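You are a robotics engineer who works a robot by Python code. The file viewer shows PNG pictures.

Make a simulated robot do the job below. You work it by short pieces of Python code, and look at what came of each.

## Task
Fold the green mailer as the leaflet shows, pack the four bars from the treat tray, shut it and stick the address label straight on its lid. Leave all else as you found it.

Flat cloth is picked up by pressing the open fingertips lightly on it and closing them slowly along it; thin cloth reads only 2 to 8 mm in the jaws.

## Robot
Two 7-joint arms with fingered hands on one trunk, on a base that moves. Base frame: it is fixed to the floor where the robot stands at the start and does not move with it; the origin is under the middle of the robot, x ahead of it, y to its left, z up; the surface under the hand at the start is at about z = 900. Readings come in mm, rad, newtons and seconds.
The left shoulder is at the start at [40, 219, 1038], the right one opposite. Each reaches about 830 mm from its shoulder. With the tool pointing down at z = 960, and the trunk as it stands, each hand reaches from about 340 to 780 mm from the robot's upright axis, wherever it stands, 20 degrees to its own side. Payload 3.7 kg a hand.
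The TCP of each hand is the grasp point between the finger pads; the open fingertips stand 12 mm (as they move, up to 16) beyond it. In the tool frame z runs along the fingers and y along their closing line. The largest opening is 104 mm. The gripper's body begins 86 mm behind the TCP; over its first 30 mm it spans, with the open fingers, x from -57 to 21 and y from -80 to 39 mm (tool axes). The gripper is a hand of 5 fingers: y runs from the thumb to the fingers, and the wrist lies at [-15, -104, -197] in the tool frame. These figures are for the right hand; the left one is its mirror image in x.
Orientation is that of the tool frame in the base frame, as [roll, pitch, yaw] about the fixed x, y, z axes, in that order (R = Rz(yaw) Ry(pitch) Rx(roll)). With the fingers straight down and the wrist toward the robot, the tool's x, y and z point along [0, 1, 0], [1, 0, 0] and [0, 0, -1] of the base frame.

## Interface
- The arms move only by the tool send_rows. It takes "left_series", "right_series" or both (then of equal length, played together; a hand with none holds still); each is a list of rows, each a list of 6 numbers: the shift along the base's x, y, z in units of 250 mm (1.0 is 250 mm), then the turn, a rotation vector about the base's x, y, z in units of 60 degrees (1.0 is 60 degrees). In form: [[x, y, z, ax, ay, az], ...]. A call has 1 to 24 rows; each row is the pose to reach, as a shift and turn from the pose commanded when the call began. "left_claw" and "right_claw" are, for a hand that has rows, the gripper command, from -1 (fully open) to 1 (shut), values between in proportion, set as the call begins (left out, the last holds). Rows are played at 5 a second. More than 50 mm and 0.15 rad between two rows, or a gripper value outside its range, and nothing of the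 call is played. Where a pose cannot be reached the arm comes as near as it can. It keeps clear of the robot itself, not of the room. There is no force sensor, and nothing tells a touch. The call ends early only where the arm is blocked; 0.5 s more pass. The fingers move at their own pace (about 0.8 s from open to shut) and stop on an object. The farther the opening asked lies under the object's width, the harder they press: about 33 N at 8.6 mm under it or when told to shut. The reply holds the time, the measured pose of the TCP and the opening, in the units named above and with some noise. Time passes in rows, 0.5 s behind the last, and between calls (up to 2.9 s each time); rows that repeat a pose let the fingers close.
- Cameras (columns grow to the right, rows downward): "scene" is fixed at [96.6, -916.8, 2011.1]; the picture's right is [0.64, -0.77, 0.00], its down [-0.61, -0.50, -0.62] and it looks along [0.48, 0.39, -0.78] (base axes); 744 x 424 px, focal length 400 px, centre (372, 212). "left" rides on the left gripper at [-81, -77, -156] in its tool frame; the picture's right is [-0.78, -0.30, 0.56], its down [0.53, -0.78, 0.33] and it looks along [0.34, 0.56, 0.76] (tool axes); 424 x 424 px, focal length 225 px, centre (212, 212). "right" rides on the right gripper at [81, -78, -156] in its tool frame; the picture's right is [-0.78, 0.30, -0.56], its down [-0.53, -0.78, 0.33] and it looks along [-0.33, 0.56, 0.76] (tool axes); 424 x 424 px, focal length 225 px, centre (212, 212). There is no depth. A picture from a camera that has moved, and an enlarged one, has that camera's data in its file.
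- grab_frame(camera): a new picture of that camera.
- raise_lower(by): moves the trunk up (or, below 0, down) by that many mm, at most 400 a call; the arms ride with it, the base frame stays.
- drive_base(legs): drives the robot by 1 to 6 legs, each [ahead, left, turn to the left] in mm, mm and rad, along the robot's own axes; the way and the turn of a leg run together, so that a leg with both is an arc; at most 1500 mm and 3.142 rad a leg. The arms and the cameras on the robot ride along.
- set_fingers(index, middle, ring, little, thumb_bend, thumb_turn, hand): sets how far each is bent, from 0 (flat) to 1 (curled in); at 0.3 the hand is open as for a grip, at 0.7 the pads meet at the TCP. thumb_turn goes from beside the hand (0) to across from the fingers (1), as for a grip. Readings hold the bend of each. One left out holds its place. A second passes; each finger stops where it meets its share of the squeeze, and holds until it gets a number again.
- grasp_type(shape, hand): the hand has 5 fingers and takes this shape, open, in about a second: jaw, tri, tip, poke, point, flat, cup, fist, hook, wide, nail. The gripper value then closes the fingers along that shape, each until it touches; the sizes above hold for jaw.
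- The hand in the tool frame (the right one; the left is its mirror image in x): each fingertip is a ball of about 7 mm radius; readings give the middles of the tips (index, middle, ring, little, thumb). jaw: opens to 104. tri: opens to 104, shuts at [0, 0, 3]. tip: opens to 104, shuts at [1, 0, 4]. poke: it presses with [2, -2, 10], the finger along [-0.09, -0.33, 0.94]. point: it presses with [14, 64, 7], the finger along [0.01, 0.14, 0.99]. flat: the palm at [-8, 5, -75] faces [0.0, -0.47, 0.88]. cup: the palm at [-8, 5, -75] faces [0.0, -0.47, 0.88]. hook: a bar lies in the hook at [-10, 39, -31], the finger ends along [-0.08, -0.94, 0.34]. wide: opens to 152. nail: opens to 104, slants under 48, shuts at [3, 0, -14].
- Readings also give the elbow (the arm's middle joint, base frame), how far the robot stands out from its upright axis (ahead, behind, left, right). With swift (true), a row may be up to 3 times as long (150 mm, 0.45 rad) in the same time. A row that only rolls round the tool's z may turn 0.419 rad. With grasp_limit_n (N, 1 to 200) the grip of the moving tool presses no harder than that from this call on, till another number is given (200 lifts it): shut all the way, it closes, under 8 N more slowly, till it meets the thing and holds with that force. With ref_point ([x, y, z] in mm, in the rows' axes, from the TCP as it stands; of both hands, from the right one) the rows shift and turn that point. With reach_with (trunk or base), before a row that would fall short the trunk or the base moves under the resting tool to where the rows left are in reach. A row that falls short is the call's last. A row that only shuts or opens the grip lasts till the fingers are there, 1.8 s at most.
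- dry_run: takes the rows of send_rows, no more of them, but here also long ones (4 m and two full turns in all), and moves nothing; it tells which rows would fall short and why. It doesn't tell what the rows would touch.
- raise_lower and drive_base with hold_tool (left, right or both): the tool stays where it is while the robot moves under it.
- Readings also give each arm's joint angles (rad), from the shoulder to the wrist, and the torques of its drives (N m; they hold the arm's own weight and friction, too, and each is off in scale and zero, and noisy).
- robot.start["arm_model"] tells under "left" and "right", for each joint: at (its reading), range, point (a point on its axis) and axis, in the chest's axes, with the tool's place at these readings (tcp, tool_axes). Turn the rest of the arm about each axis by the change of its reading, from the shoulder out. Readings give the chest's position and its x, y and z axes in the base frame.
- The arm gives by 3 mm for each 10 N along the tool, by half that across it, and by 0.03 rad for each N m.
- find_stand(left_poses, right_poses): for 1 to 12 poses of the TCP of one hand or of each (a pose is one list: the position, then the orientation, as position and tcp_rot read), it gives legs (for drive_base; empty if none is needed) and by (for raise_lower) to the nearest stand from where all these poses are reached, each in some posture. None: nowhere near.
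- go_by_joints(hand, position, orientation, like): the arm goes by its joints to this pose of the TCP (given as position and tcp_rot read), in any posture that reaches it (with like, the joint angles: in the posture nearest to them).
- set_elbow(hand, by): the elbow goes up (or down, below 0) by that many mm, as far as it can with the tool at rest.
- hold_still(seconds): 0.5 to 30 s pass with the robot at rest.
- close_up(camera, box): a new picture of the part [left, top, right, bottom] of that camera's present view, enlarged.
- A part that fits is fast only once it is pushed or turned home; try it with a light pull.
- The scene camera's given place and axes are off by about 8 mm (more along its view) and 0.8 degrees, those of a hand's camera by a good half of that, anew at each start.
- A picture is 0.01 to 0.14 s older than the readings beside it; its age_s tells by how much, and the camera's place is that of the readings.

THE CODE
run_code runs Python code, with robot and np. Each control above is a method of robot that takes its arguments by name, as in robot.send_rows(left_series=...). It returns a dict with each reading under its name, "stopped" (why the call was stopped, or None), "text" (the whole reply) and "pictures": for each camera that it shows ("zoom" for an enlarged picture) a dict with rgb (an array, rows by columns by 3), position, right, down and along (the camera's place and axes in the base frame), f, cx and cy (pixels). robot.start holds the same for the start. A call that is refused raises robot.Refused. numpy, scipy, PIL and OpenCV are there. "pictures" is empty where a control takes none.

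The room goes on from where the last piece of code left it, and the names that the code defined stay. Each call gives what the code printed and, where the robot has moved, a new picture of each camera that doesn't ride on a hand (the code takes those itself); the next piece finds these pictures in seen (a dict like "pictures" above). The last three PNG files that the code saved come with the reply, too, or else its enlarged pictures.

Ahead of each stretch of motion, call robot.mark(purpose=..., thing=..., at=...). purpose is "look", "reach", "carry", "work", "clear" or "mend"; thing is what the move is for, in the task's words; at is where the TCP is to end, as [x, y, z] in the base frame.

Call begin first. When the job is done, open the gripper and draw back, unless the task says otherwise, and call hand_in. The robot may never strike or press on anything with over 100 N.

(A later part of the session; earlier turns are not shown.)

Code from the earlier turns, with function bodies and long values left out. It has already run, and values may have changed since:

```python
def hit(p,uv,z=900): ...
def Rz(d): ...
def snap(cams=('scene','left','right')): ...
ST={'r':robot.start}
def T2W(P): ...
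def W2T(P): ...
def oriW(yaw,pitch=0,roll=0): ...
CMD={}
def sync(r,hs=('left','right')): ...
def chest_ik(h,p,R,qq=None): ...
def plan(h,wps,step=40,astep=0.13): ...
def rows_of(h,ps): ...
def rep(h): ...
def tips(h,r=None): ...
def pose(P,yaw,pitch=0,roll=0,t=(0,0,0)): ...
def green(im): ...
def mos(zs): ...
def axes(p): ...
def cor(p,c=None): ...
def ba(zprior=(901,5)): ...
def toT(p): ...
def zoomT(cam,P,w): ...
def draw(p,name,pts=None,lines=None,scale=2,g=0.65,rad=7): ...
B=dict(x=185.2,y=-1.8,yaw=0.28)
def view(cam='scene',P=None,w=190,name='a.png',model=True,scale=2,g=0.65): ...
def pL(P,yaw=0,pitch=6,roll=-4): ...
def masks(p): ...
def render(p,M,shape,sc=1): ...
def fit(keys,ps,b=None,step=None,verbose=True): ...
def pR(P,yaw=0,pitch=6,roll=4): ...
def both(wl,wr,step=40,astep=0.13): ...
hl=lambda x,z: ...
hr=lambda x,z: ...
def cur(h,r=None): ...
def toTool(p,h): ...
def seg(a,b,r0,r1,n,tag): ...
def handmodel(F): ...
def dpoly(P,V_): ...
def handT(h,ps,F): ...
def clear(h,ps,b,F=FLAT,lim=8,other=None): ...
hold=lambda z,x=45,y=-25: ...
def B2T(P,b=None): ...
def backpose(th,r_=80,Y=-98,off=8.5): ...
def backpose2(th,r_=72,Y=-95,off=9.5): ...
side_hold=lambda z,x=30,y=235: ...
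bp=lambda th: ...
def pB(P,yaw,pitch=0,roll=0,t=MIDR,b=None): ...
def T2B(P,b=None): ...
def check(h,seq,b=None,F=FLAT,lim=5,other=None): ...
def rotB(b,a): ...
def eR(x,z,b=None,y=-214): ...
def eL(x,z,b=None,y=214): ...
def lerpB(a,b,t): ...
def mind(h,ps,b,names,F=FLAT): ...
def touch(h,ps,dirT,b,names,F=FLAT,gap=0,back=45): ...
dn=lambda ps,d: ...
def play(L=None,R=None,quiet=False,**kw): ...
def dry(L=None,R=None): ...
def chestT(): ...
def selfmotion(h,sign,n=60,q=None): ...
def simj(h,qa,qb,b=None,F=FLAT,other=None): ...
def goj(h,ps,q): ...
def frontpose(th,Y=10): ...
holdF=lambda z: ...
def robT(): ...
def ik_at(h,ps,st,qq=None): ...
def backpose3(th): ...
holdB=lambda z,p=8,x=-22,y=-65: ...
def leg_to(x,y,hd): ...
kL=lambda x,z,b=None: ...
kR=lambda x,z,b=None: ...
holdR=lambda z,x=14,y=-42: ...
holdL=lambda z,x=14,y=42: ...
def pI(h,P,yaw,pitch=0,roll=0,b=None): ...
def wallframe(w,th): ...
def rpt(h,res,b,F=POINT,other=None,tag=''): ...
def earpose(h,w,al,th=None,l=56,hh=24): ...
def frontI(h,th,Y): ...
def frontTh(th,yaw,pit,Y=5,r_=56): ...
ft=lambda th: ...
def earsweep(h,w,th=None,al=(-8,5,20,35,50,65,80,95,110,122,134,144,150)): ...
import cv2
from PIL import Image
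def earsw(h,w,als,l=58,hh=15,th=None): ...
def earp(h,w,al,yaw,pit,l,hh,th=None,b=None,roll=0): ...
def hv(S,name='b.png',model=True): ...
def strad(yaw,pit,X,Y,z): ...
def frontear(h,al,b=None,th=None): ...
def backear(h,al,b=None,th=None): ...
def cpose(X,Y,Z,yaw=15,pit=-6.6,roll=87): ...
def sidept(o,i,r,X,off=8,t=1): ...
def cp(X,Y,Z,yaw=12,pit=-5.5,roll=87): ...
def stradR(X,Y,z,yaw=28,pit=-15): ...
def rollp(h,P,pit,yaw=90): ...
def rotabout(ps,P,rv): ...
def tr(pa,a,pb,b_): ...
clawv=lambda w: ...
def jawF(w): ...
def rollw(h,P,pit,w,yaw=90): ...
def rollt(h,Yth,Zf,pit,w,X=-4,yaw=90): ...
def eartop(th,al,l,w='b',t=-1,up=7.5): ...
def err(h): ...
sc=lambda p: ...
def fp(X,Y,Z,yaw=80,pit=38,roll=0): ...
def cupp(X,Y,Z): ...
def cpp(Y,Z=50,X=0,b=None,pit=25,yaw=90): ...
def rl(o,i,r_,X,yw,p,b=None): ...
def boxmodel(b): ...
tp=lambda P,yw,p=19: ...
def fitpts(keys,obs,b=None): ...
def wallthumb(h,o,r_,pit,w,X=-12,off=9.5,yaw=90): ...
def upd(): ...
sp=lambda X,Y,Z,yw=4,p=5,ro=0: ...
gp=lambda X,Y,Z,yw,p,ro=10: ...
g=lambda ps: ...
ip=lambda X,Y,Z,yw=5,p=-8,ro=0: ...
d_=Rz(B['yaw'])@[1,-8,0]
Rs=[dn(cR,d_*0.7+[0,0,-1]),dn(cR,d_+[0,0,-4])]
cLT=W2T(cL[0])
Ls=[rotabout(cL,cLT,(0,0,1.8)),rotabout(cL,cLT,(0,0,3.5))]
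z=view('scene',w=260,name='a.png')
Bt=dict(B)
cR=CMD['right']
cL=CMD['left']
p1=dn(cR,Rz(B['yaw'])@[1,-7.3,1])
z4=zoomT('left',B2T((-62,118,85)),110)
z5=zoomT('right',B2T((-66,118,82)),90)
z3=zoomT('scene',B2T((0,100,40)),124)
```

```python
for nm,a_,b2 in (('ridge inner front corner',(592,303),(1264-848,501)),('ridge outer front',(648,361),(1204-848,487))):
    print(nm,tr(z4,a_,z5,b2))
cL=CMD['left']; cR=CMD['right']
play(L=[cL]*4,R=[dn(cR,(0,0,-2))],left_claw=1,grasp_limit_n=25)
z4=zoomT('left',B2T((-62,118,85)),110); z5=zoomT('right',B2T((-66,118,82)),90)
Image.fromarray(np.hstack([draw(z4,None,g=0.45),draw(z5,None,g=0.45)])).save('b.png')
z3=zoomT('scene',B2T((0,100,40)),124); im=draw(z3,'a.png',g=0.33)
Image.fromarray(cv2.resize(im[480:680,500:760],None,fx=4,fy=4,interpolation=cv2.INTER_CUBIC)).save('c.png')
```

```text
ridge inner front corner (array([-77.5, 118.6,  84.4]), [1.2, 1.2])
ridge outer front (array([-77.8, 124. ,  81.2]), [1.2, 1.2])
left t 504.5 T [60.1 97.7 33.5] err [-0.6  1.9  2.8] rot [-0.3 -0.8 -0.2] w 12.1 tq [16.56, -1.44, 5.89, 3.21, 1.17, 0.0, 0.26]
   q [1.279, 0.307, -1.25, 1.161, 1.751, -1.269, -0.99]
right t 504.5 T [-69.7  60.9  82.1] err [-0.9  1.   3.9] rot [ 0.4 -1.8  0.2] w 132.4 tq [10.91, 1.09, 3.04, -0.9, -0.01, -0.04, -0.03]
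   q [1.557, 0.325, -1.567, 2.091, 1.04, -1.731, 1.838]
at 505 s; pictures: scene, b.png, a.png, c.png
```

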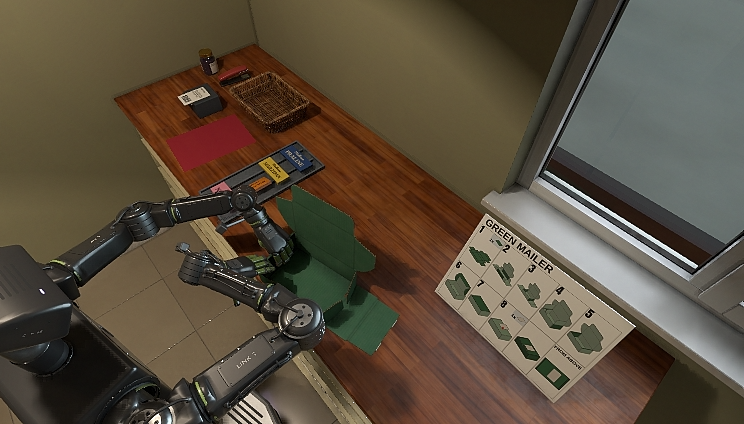

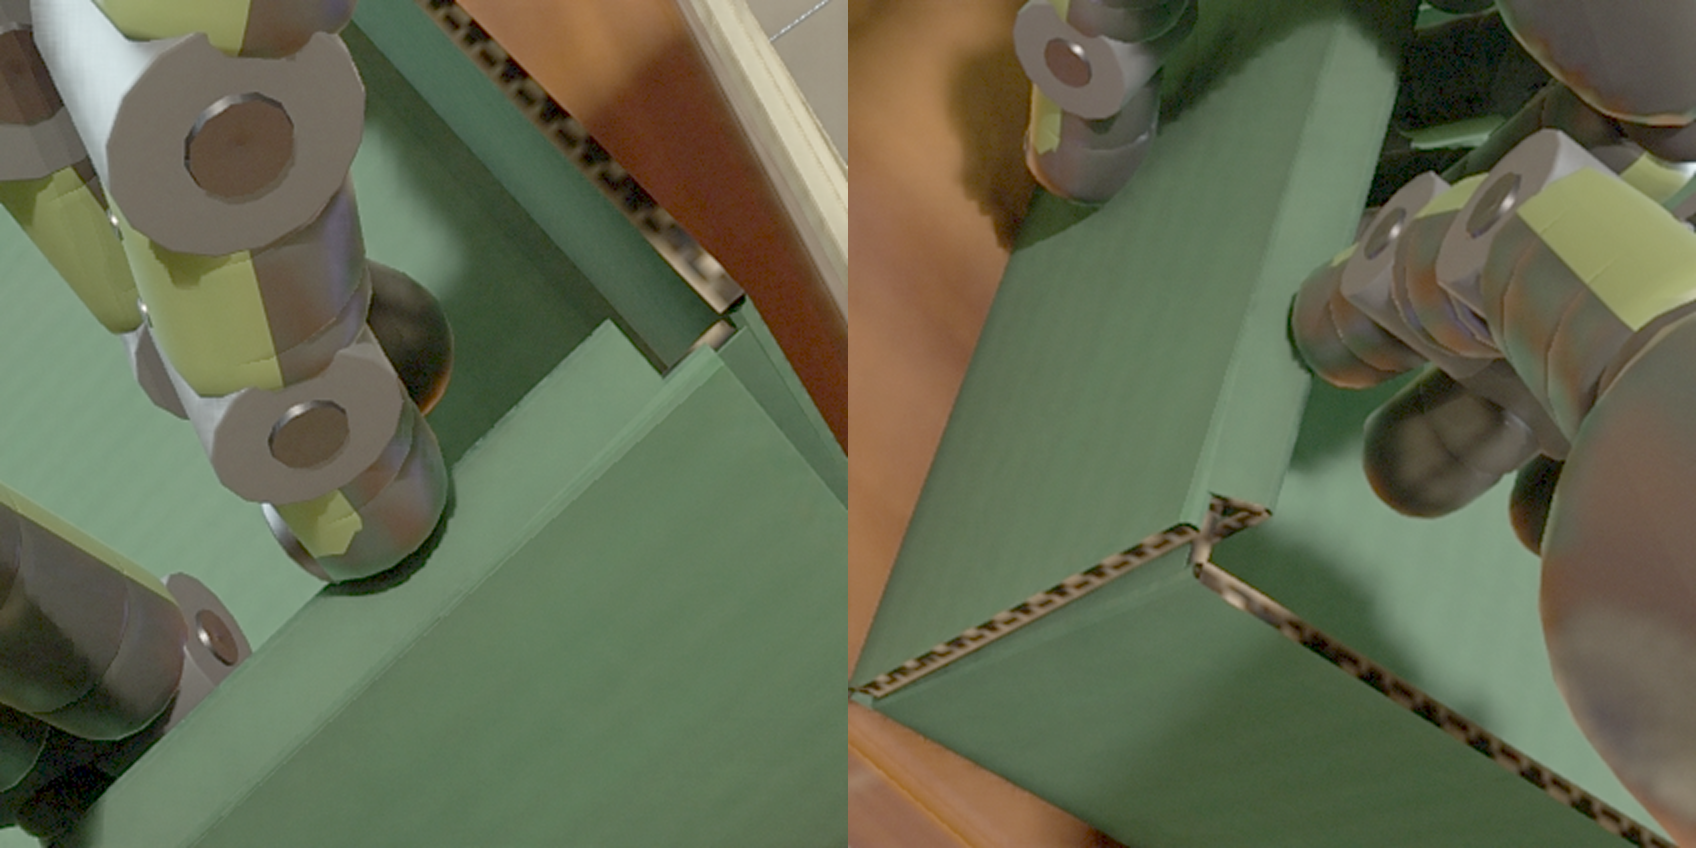

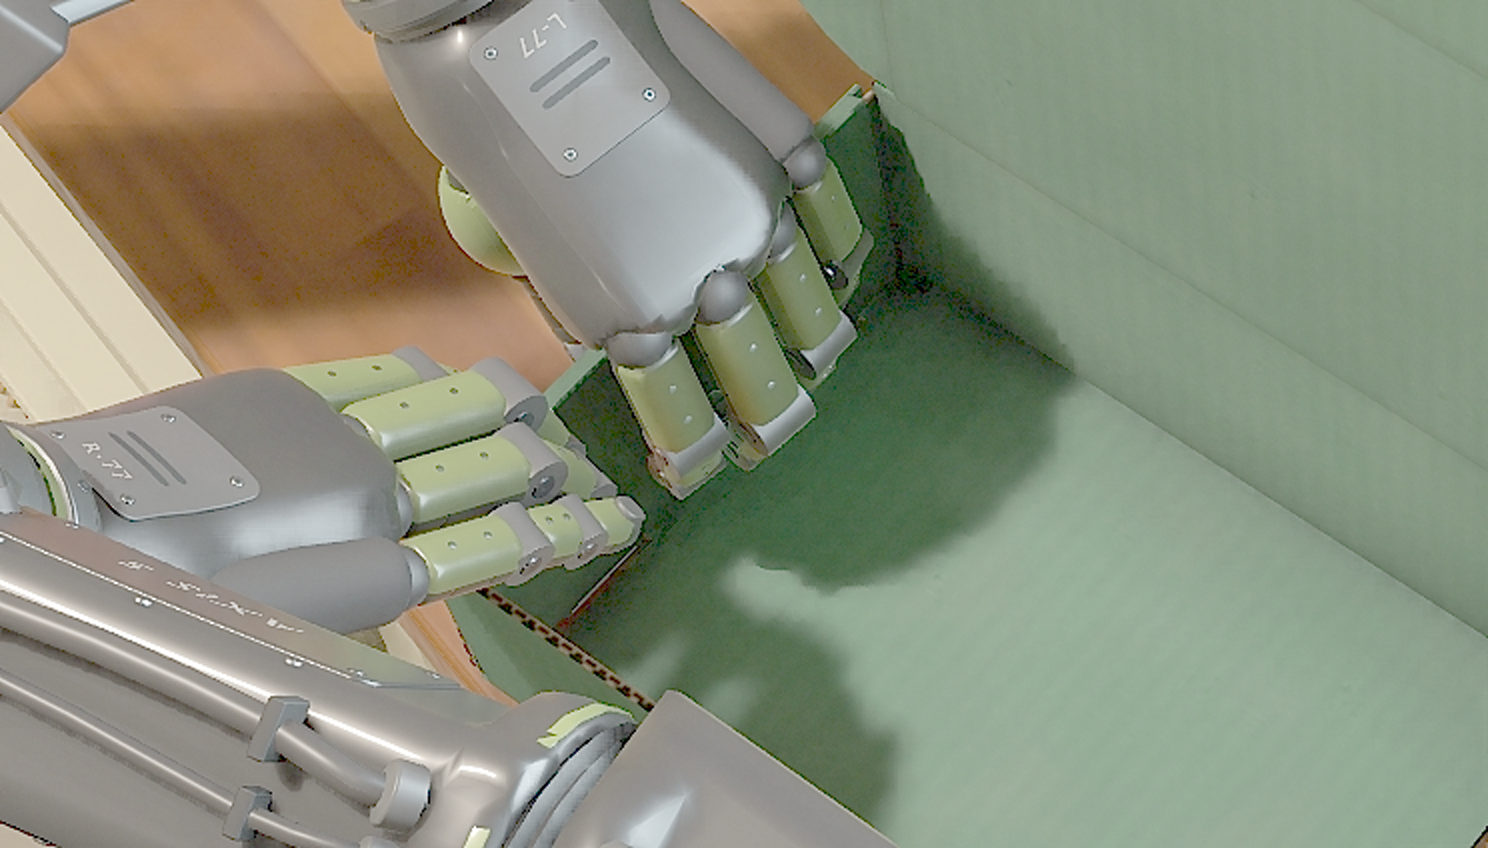

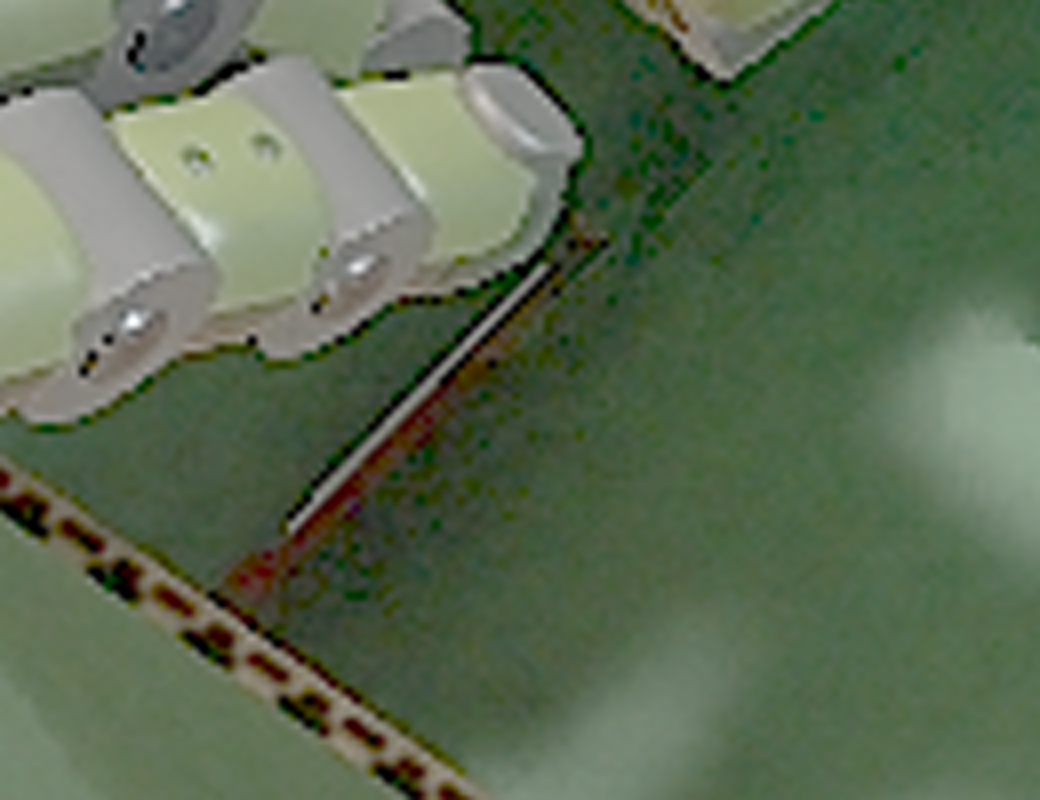

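```python
def ridgeview(tag=''):
    global z3,z4,z5
    z4=zoomT('left',B2T((-66,118,83)),90); z5=zoomT('right',B2T((-70,118,82)),72)
    Image.fromarray(np.hstack([draw(z4,None,g=0.45),draw(z5,None,g=0.45)])).save('b.png')
    z3=zoomT('scene',B2T((0,100,40)),124); im=draw(z3,None,g=0.33)
    Image.fromarray(cv2.resize(im[480:680,500:760],None,fx=4,fy=4,interpolation=cv2.INTER_CUBIC)).save('c.png')
cL=CMD['left']; cR=CMD['right']
play(L=[dn(cL,(0,0.5,0))]*4,R=[cR,dn(cR,(0,0,-3)),dn(cR,(0,0.5,-6)),dn(cR,(0,0.5,-8))],left_claw=clawv(14),grasp_limit_n=200)
print(T2B(tips('right')).round(1)[:2],ST['r']['right_bend'])
ridgeview()
```

```text
left t 505.8 T [59.  96.6 33.5] err [-1.8  0.4  2.8] rot [-0.4 -0.6 -0.3] w 15.1 tq [17.05, -1.38, 5.92, 2.65, 0.99, 0.24, 0.2]
   q [1.279, 0.304, -1.25, 1.155, 1.752, -1.271, -0.991]
right t 505.8 T [-69.9  62.6  77.1] err [-1.   2.2  6.9] rot [ 0.7 -2.7  0.3] w 133.7 tq [8.24, 1.19, 1.53, -2.09, 0.5, 0.14, -0.1]
   q [1.548, 0.323, -1.583, 2.098, 1.009, -1.728, 1.848]
[[-50.4 116.1  87.1]
 [-58.7 102.4  80.8]] [0.1, 0.18, 0.13, 0.0, 0.16, 1.0]
at 506 s; pictures: scene, b.png, c.png
```

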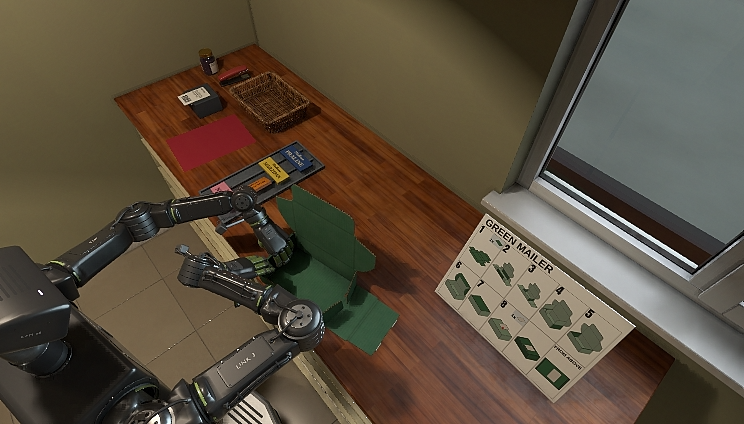

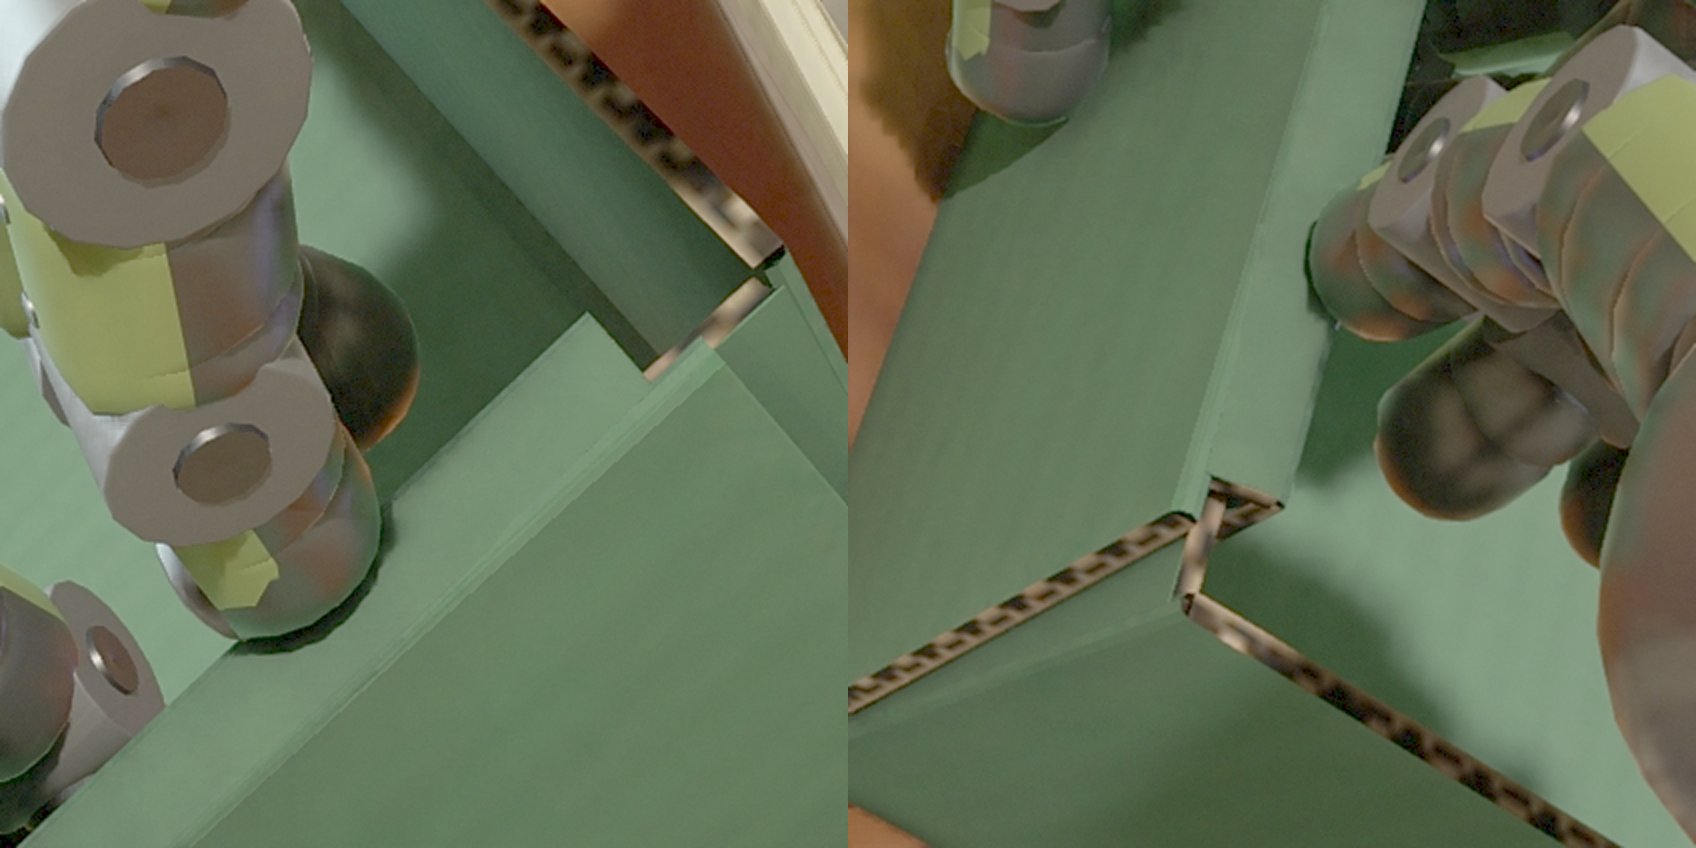

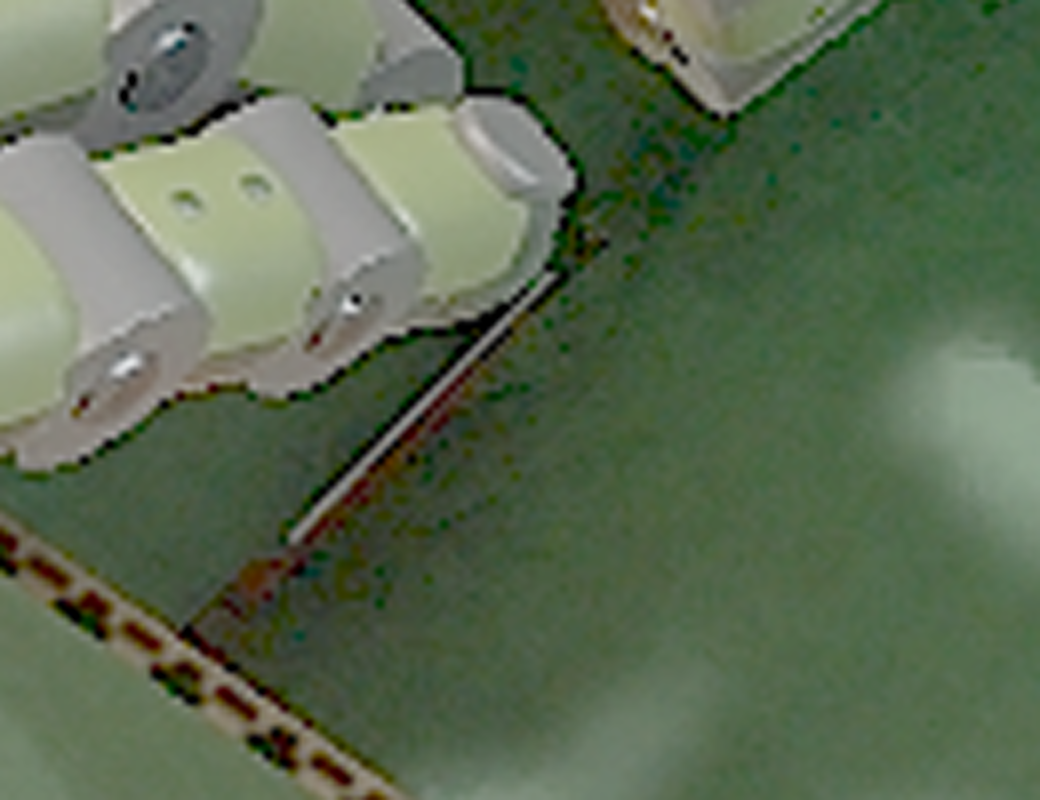

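```python
for nm,a_,b2 in (('ridge inner front corner',(586,313),(1284-848,503)),('ridge outer front',(650,381),(1210-848,477)),('outer wall top corner',(722,362),(1172-848,515)),('ear top at hinge',(765,283),(1192-848,592)),('front wall top end',(762,252),(1196-848,603))):
    print(nm,tr(z4,a_,z5,b2))
z=view('scene',w=300,name='a.png'); fit(['x','y','yaw','b'],[z])
# white bar and slot on the floor plane, from the scene zoom
for nm,uv in (('bar front',(293,540)),('bar back',(555,275)),('slot near back corner',(606,243)),('slot near front',(255,605))):
    u=(np.array(uv)/4+[500,480])/2; print(nm,T2B(hit(z3,u,3.0)).round(1))
draw(z3,'a.png',g=0.3,scale=2);
```

```text
ridge inner front corner (array([-77.7, 116.8,  81.9]), [2.1, 2.1])
ridge outer front (array([-77.9, 123. ,  79.8]), [2.1, 2.1])
outer wall top corner (array([-82. , 124.5,  78.3]), [2.1, 2.1])
ear top at hinge (array([-87.1, 120.8,  77.6]), [2.6, 2.6])
front wall top end (array([-88.3, 120.4,  78.9]), [2.1, 2.1])
fit 2076 {'x': 93.1, 'y': -21.8, 'yaw': 13.5, 'tilt': 0, 'b': 86.2, 'dr': 0, 'lid': 0.2, 'f': 87, 'ebl': 89, 'ebr': 85, 'efl': 89, 'efr': 75, 'ol': 90, 'il': 180, 'or': 0, 'ir': 0, 'roll': 0}
bar front [-55.3 114.7   3. ]
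bar back [-31.1 114.5   3. ]
slot near back corner [-27.4 113.5   3. ]
slot near front [-60.2 113.3   3. ]
at 506 s; pictures: a.png
```

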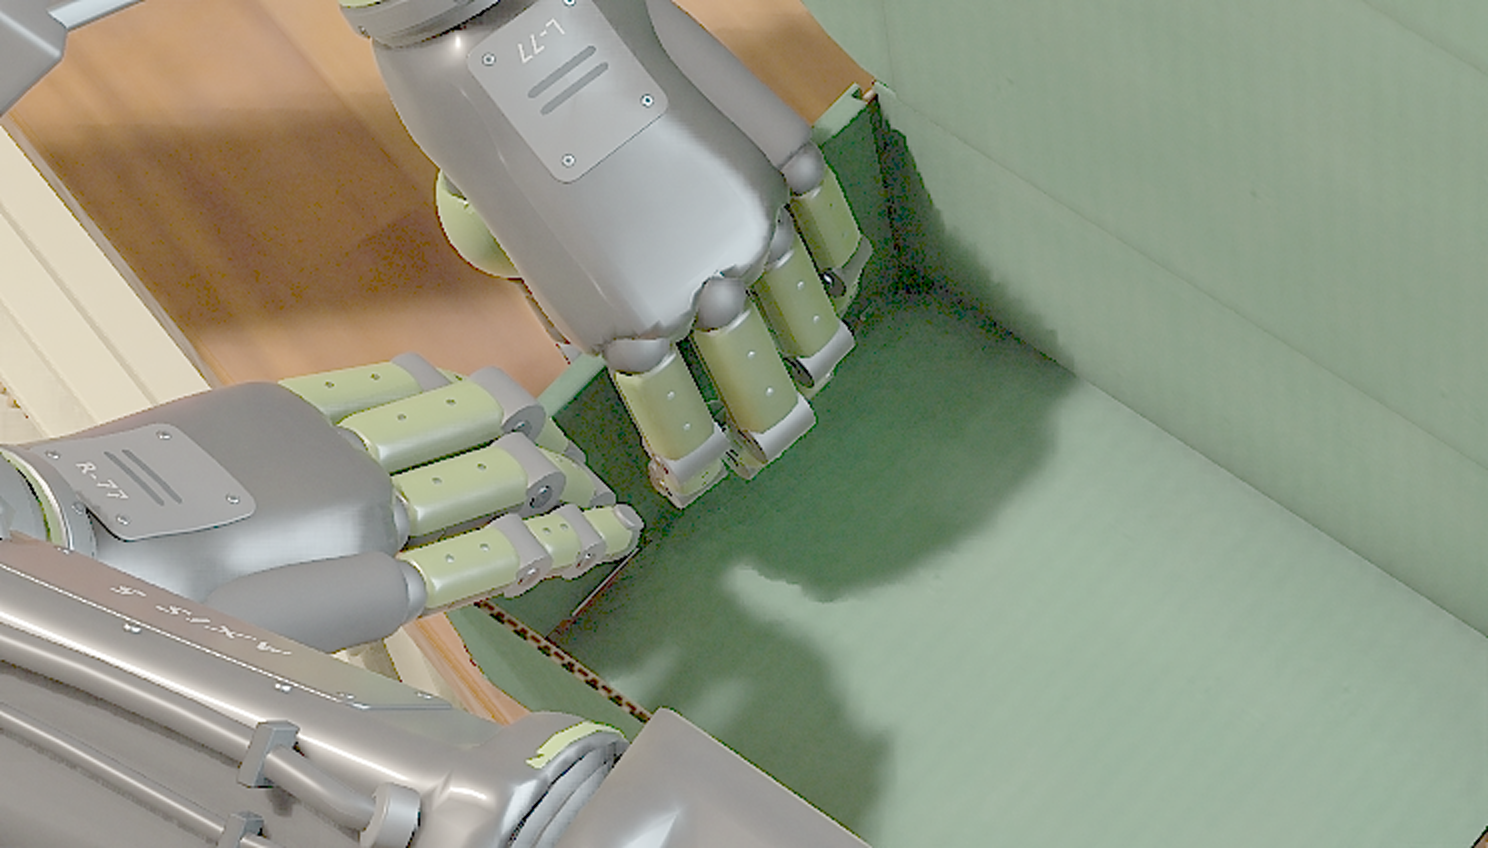

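```python
cL=CMD['left']; cR=CMD['right']
play(R=[dn(cR,(0,0.5,-3)),dn(cR,(0,1,-6)),dn(cR,(0,1,-8))])
print(T2B(tips('right')).round(1)[:2],ST['r']['right_bend'])
ridgeview()
```

```text
right t 506.9 T [-68.9  63.6  72.4] err [-0.1  2.2 10.2] rot [ 1.1 -3.9  0. ] w 135.1 tq [6.34, 1.14, 0.0, -2.7, 0.91, 0.45, -0.12]
   q [1.538, 0.316, -1.599, 2.101, 0.974, -1.726, 1.866]
[[-47.3 114.1  86.2]
 [-58.1 101.5  77.9]] [0.08, 0.18, 0.13, 0.0, 0.17, 1.0]
at 507 s; pictures: scene, b.png, c.png
```

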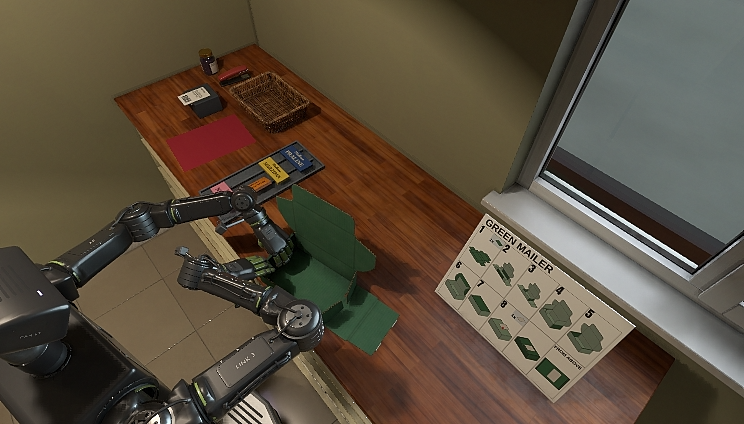

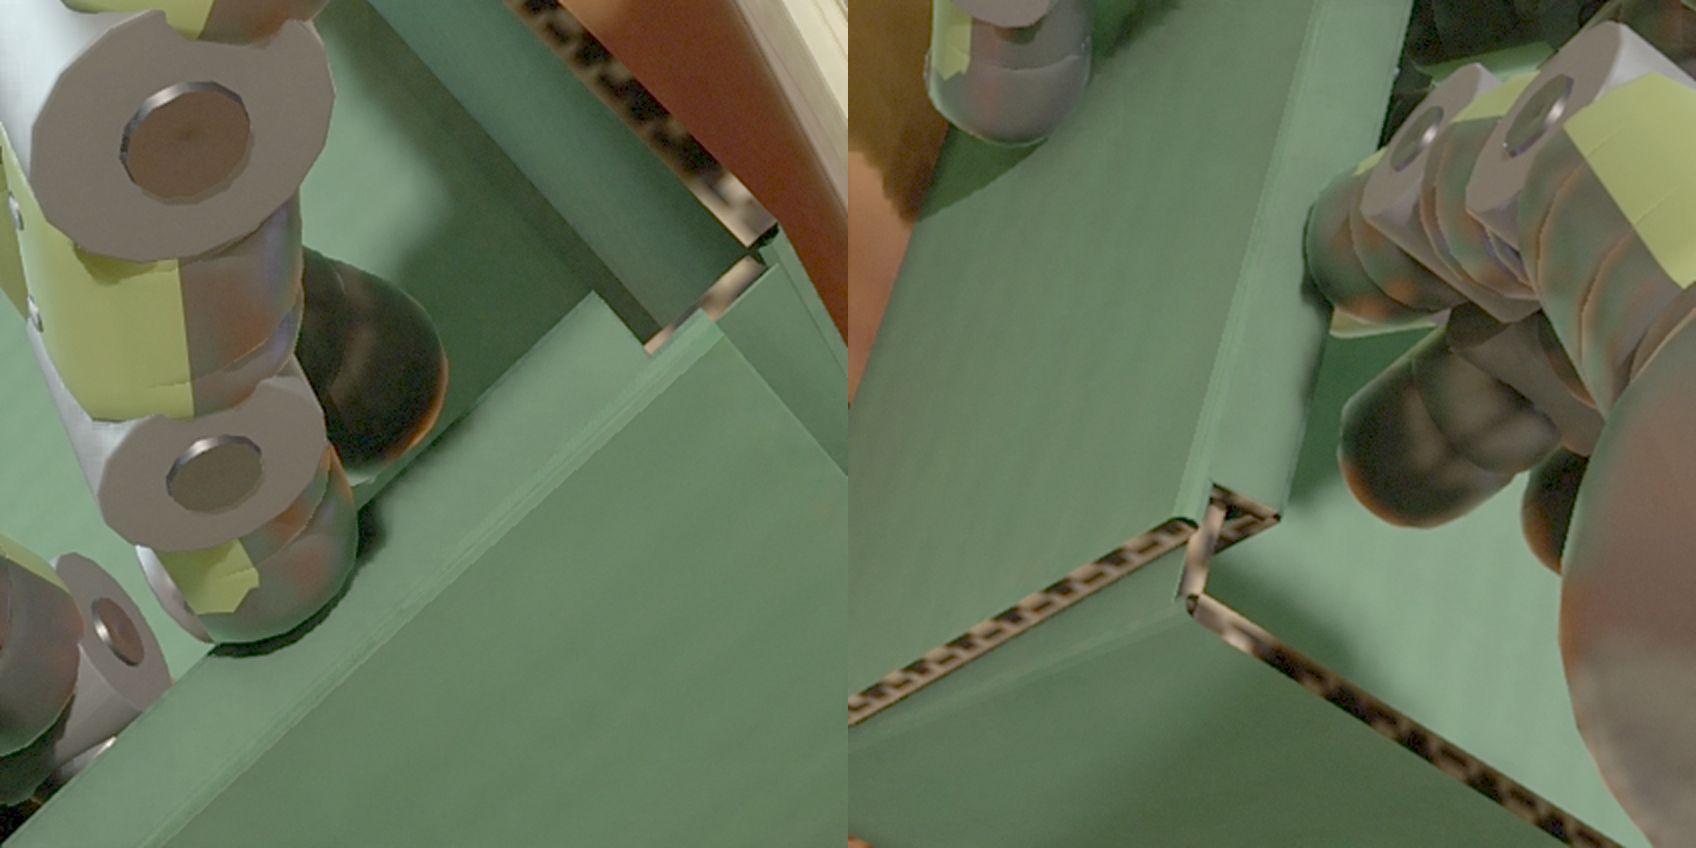

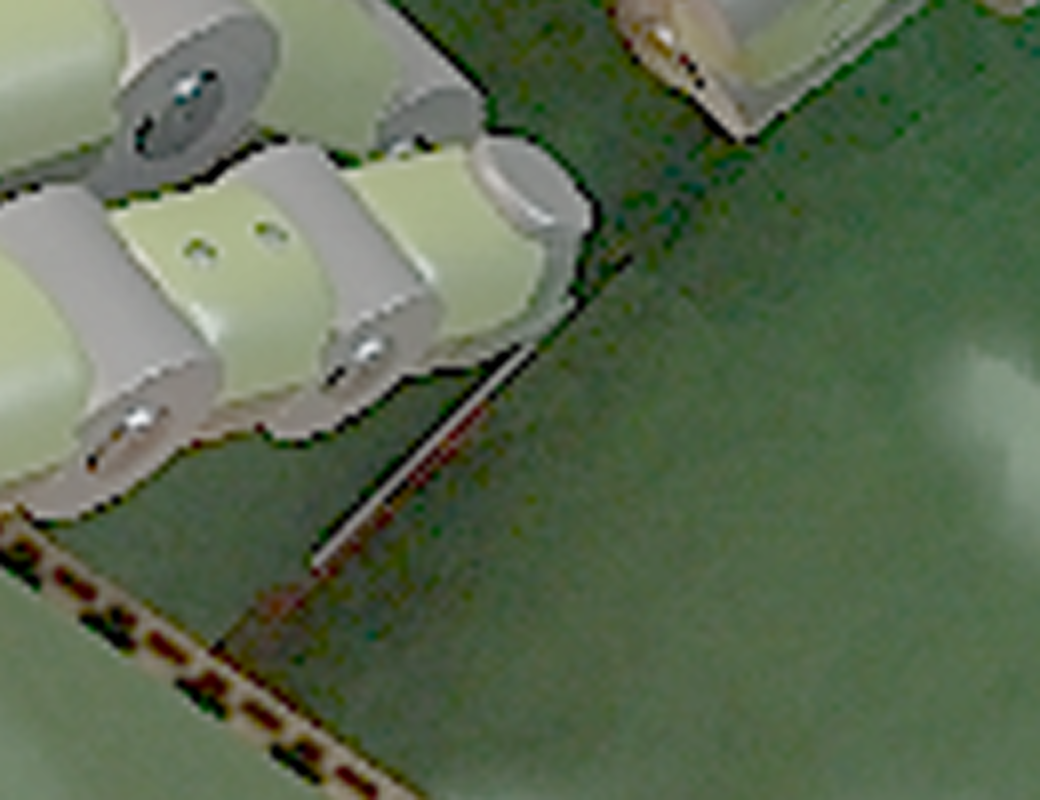

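```python
for nm,a_,b2 in (('ridge inner front corner',(594,291),(1281-848,516)),('ridge outer front',(652,355),(1211-848,484))):
    print(nm,tr(z4,a_,z5,b2))
cL=CMD['left']; cR=CMD['right']
robot.mark(purpose='work',thing='tabs of the left inner wall',at=dn(cR,(0,0,34))[0].round().tolist())
play(L=[cL]*2,left_claw=clawv(26))
z3=zoomT('scene',B2T((0,100,40)),124); im0=draw(z3,None,g=0.33)
play(R=[dn(cR,(0,0,8)),dn(cR,(0,-1,16)),dn(cR,(0,-2,24)),dn(cR,(0,-2,34))])
ridgeview(); im1=draw(z3,None,g=0.33)
Image.fromarray(np.hstack([cv2.resize(im[440:700,480:760],None,fx=3,fy=3,interpolation=cv2.INTER_CUBIC) for im in (im0,im1)])).save('c.png')
```

```text
ridge inner front corner (array([-79.3, 117.2,  82.7]), [1.7, 1.7])
ridge outer front (array([-79.3, 123.5,  81.4]), [1.7, 1.7])
left t 508.9 T [58.2 96.3 33.6] err [-2.5  0.   2.9] rot [-0.4 -0.6 -0.3] w 24.1 tq [17.55, -0.1, 6.28, 2.3, 0.73, 0.35, 0.07]
   q [1.279, 0.298, -1.25, 1.145, 1.752, -1.272, -0.998]
right t 510.5 T [-70.1  61.4  96.5] err [-1.3  2.   0.3] rot [-0.3 -0.   0.1] w 131.2 tq [13.82, 0.61, 5.93, 0.02, -0.67, -0.09, 0.1]
   q [1.571, 0.326, -1.524, 2.077, 1.101, -1.752, 1.808]
at 511 s; pictures: scene, b.png, c.png
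```

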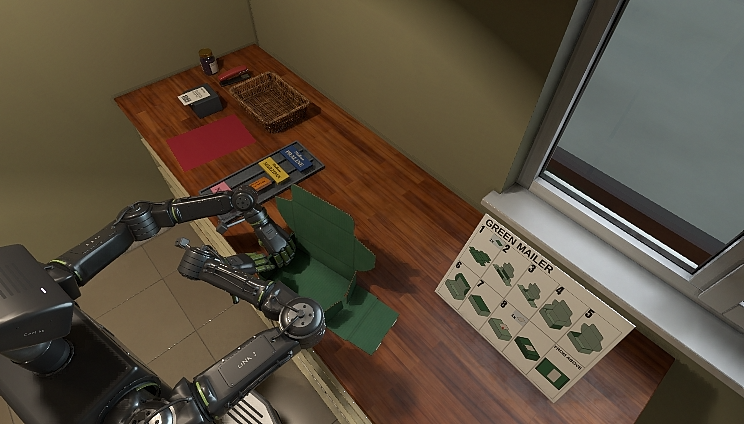

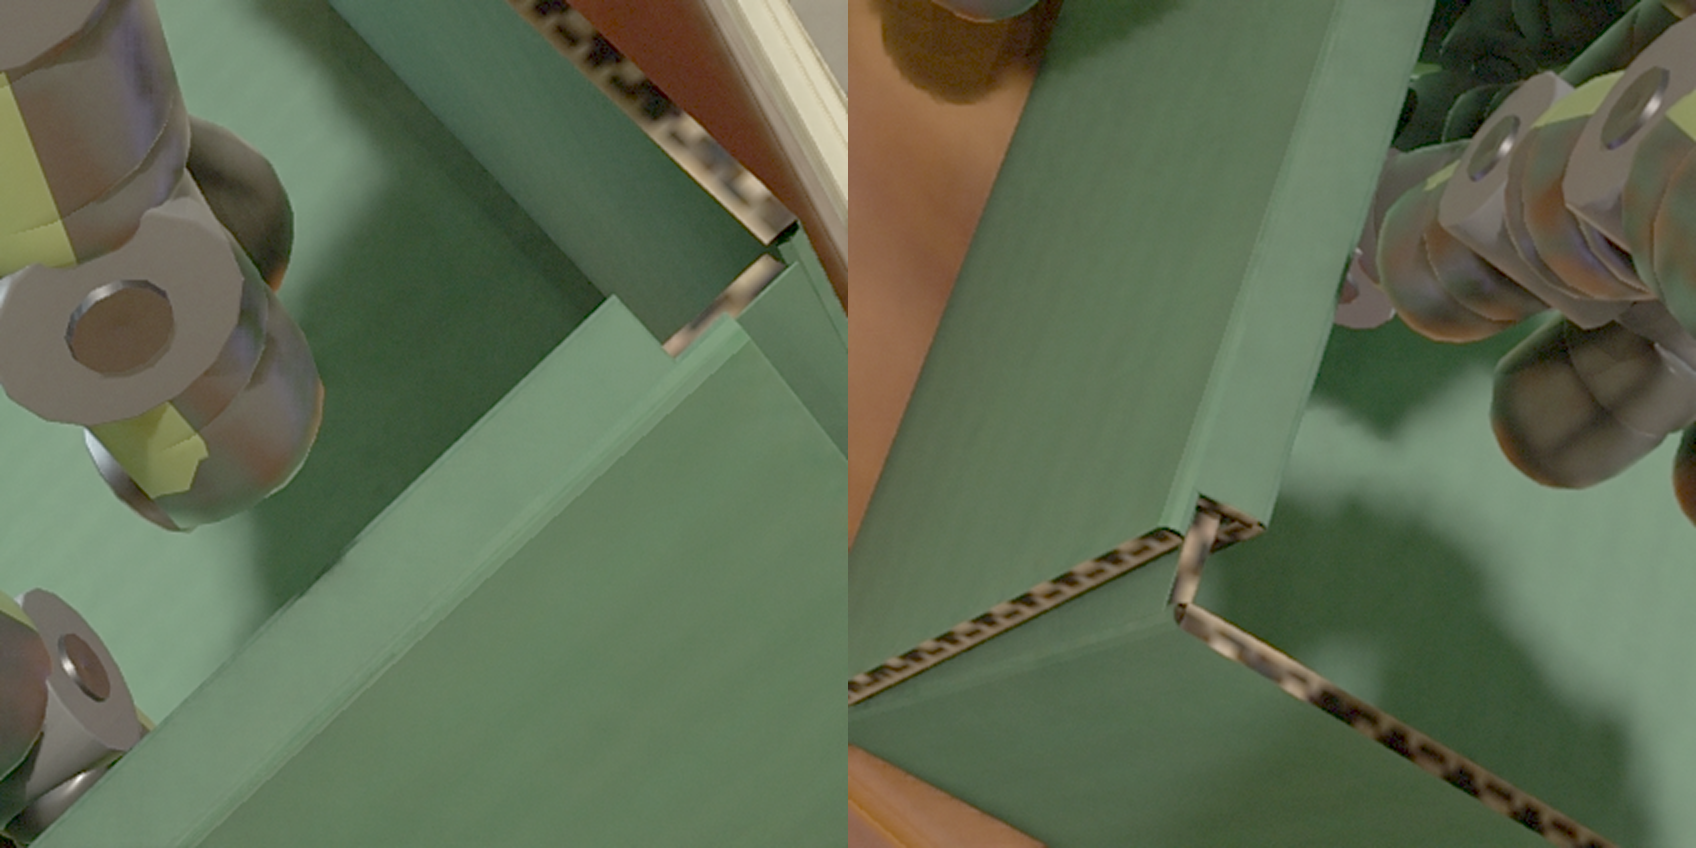

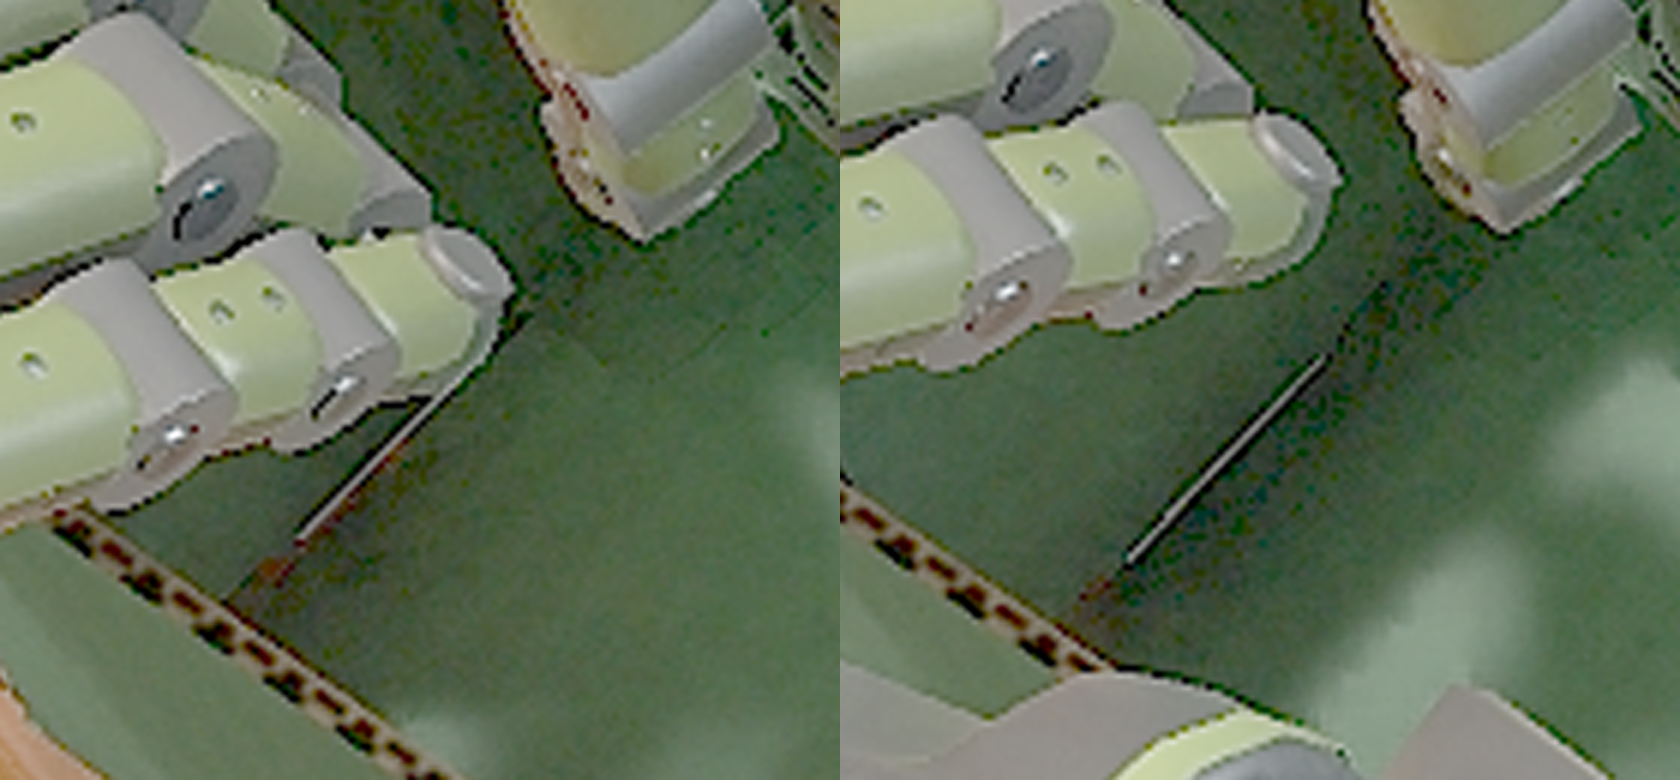

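```python
for nm,a_,b2 in (('ridge inner front corner',(613,295),(1268-848,526)),('ridge outer front',(670,358),(1197-848,494)),('outer wall top corner',(750,340),(1163-848,528)),('ear top at hinge',(778,260),(1184-848,600))):
    print(nm,tr(z4,a_,z5,b2))
z3=zoomT('scene',B2T((0,100,40)),124); draw(z3,'a.png',g=0.3);
print(T2B(tips('left')).round(1))
```

```text
ridge inner front corner (array([-79.4, 116.1,  80.1]), [1.9, 1.9])
ridge outer front (array([-79.5, 122.8,  79.1]), [1.7, 1.7])
outer wall top corner (array([-83.7, 124.6,  77.9]), [2.1, 2.1])
ear top at hinge (array([-88.3, 120.4,  77.1]), [2.3, 2.3])
[[-13.1 103.8  29.6]
 [  3.4 101.8  29.8]
 [ 19.3  98.4  32.1]
 [ 34.5  94.7  45.4]
 [ -1.4 143.7  29.3]]
at 511 s; pictures: a.png
```

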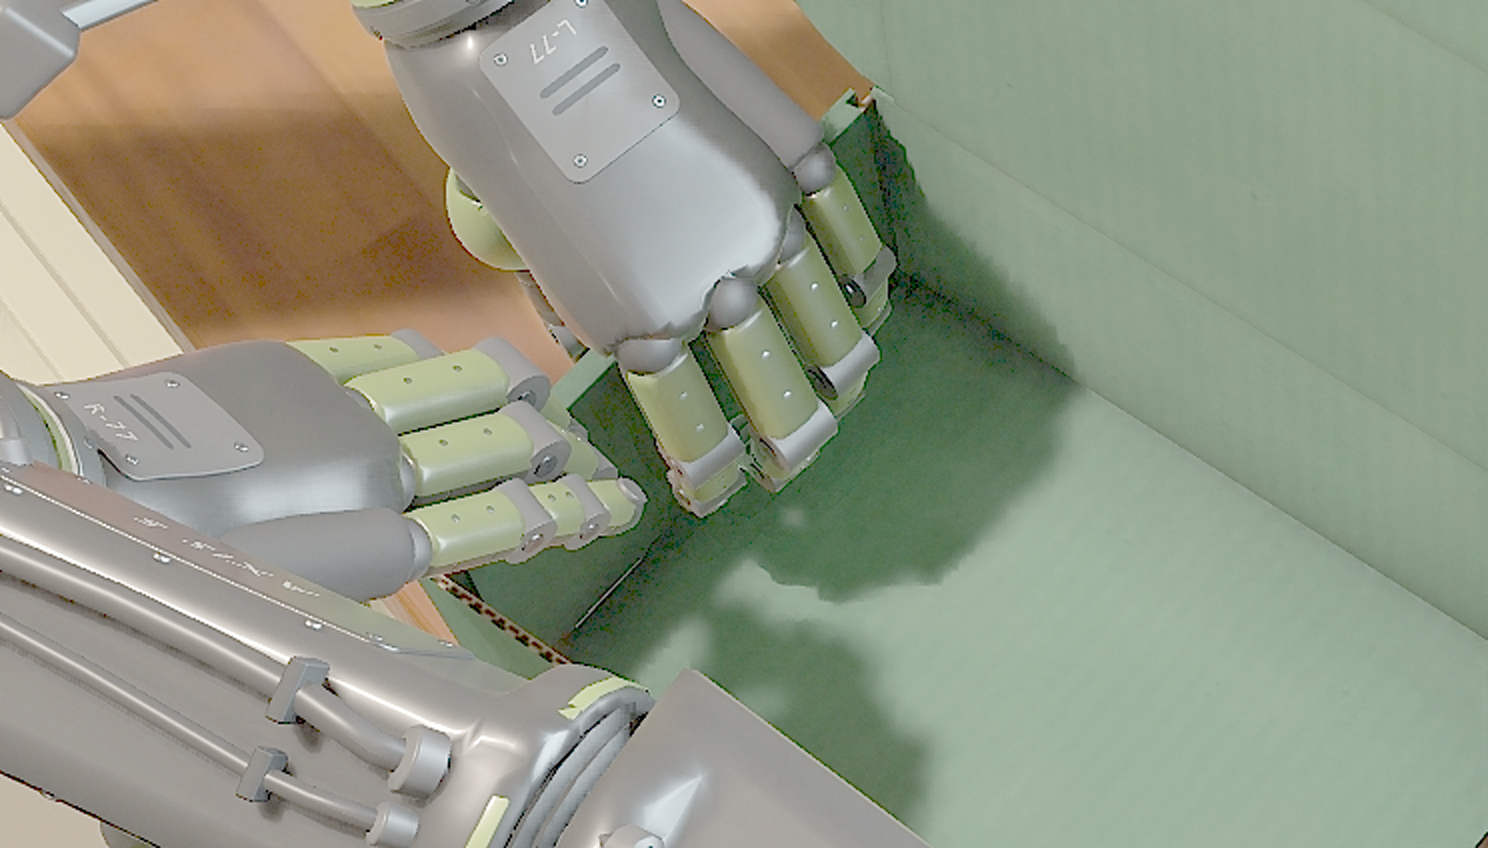

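```python
S=snap(['scene','left','right']); hv(S,'a.png')
ridgeview()
```

```text
at 511 s; pictures: a.png, b.png, c.png
```

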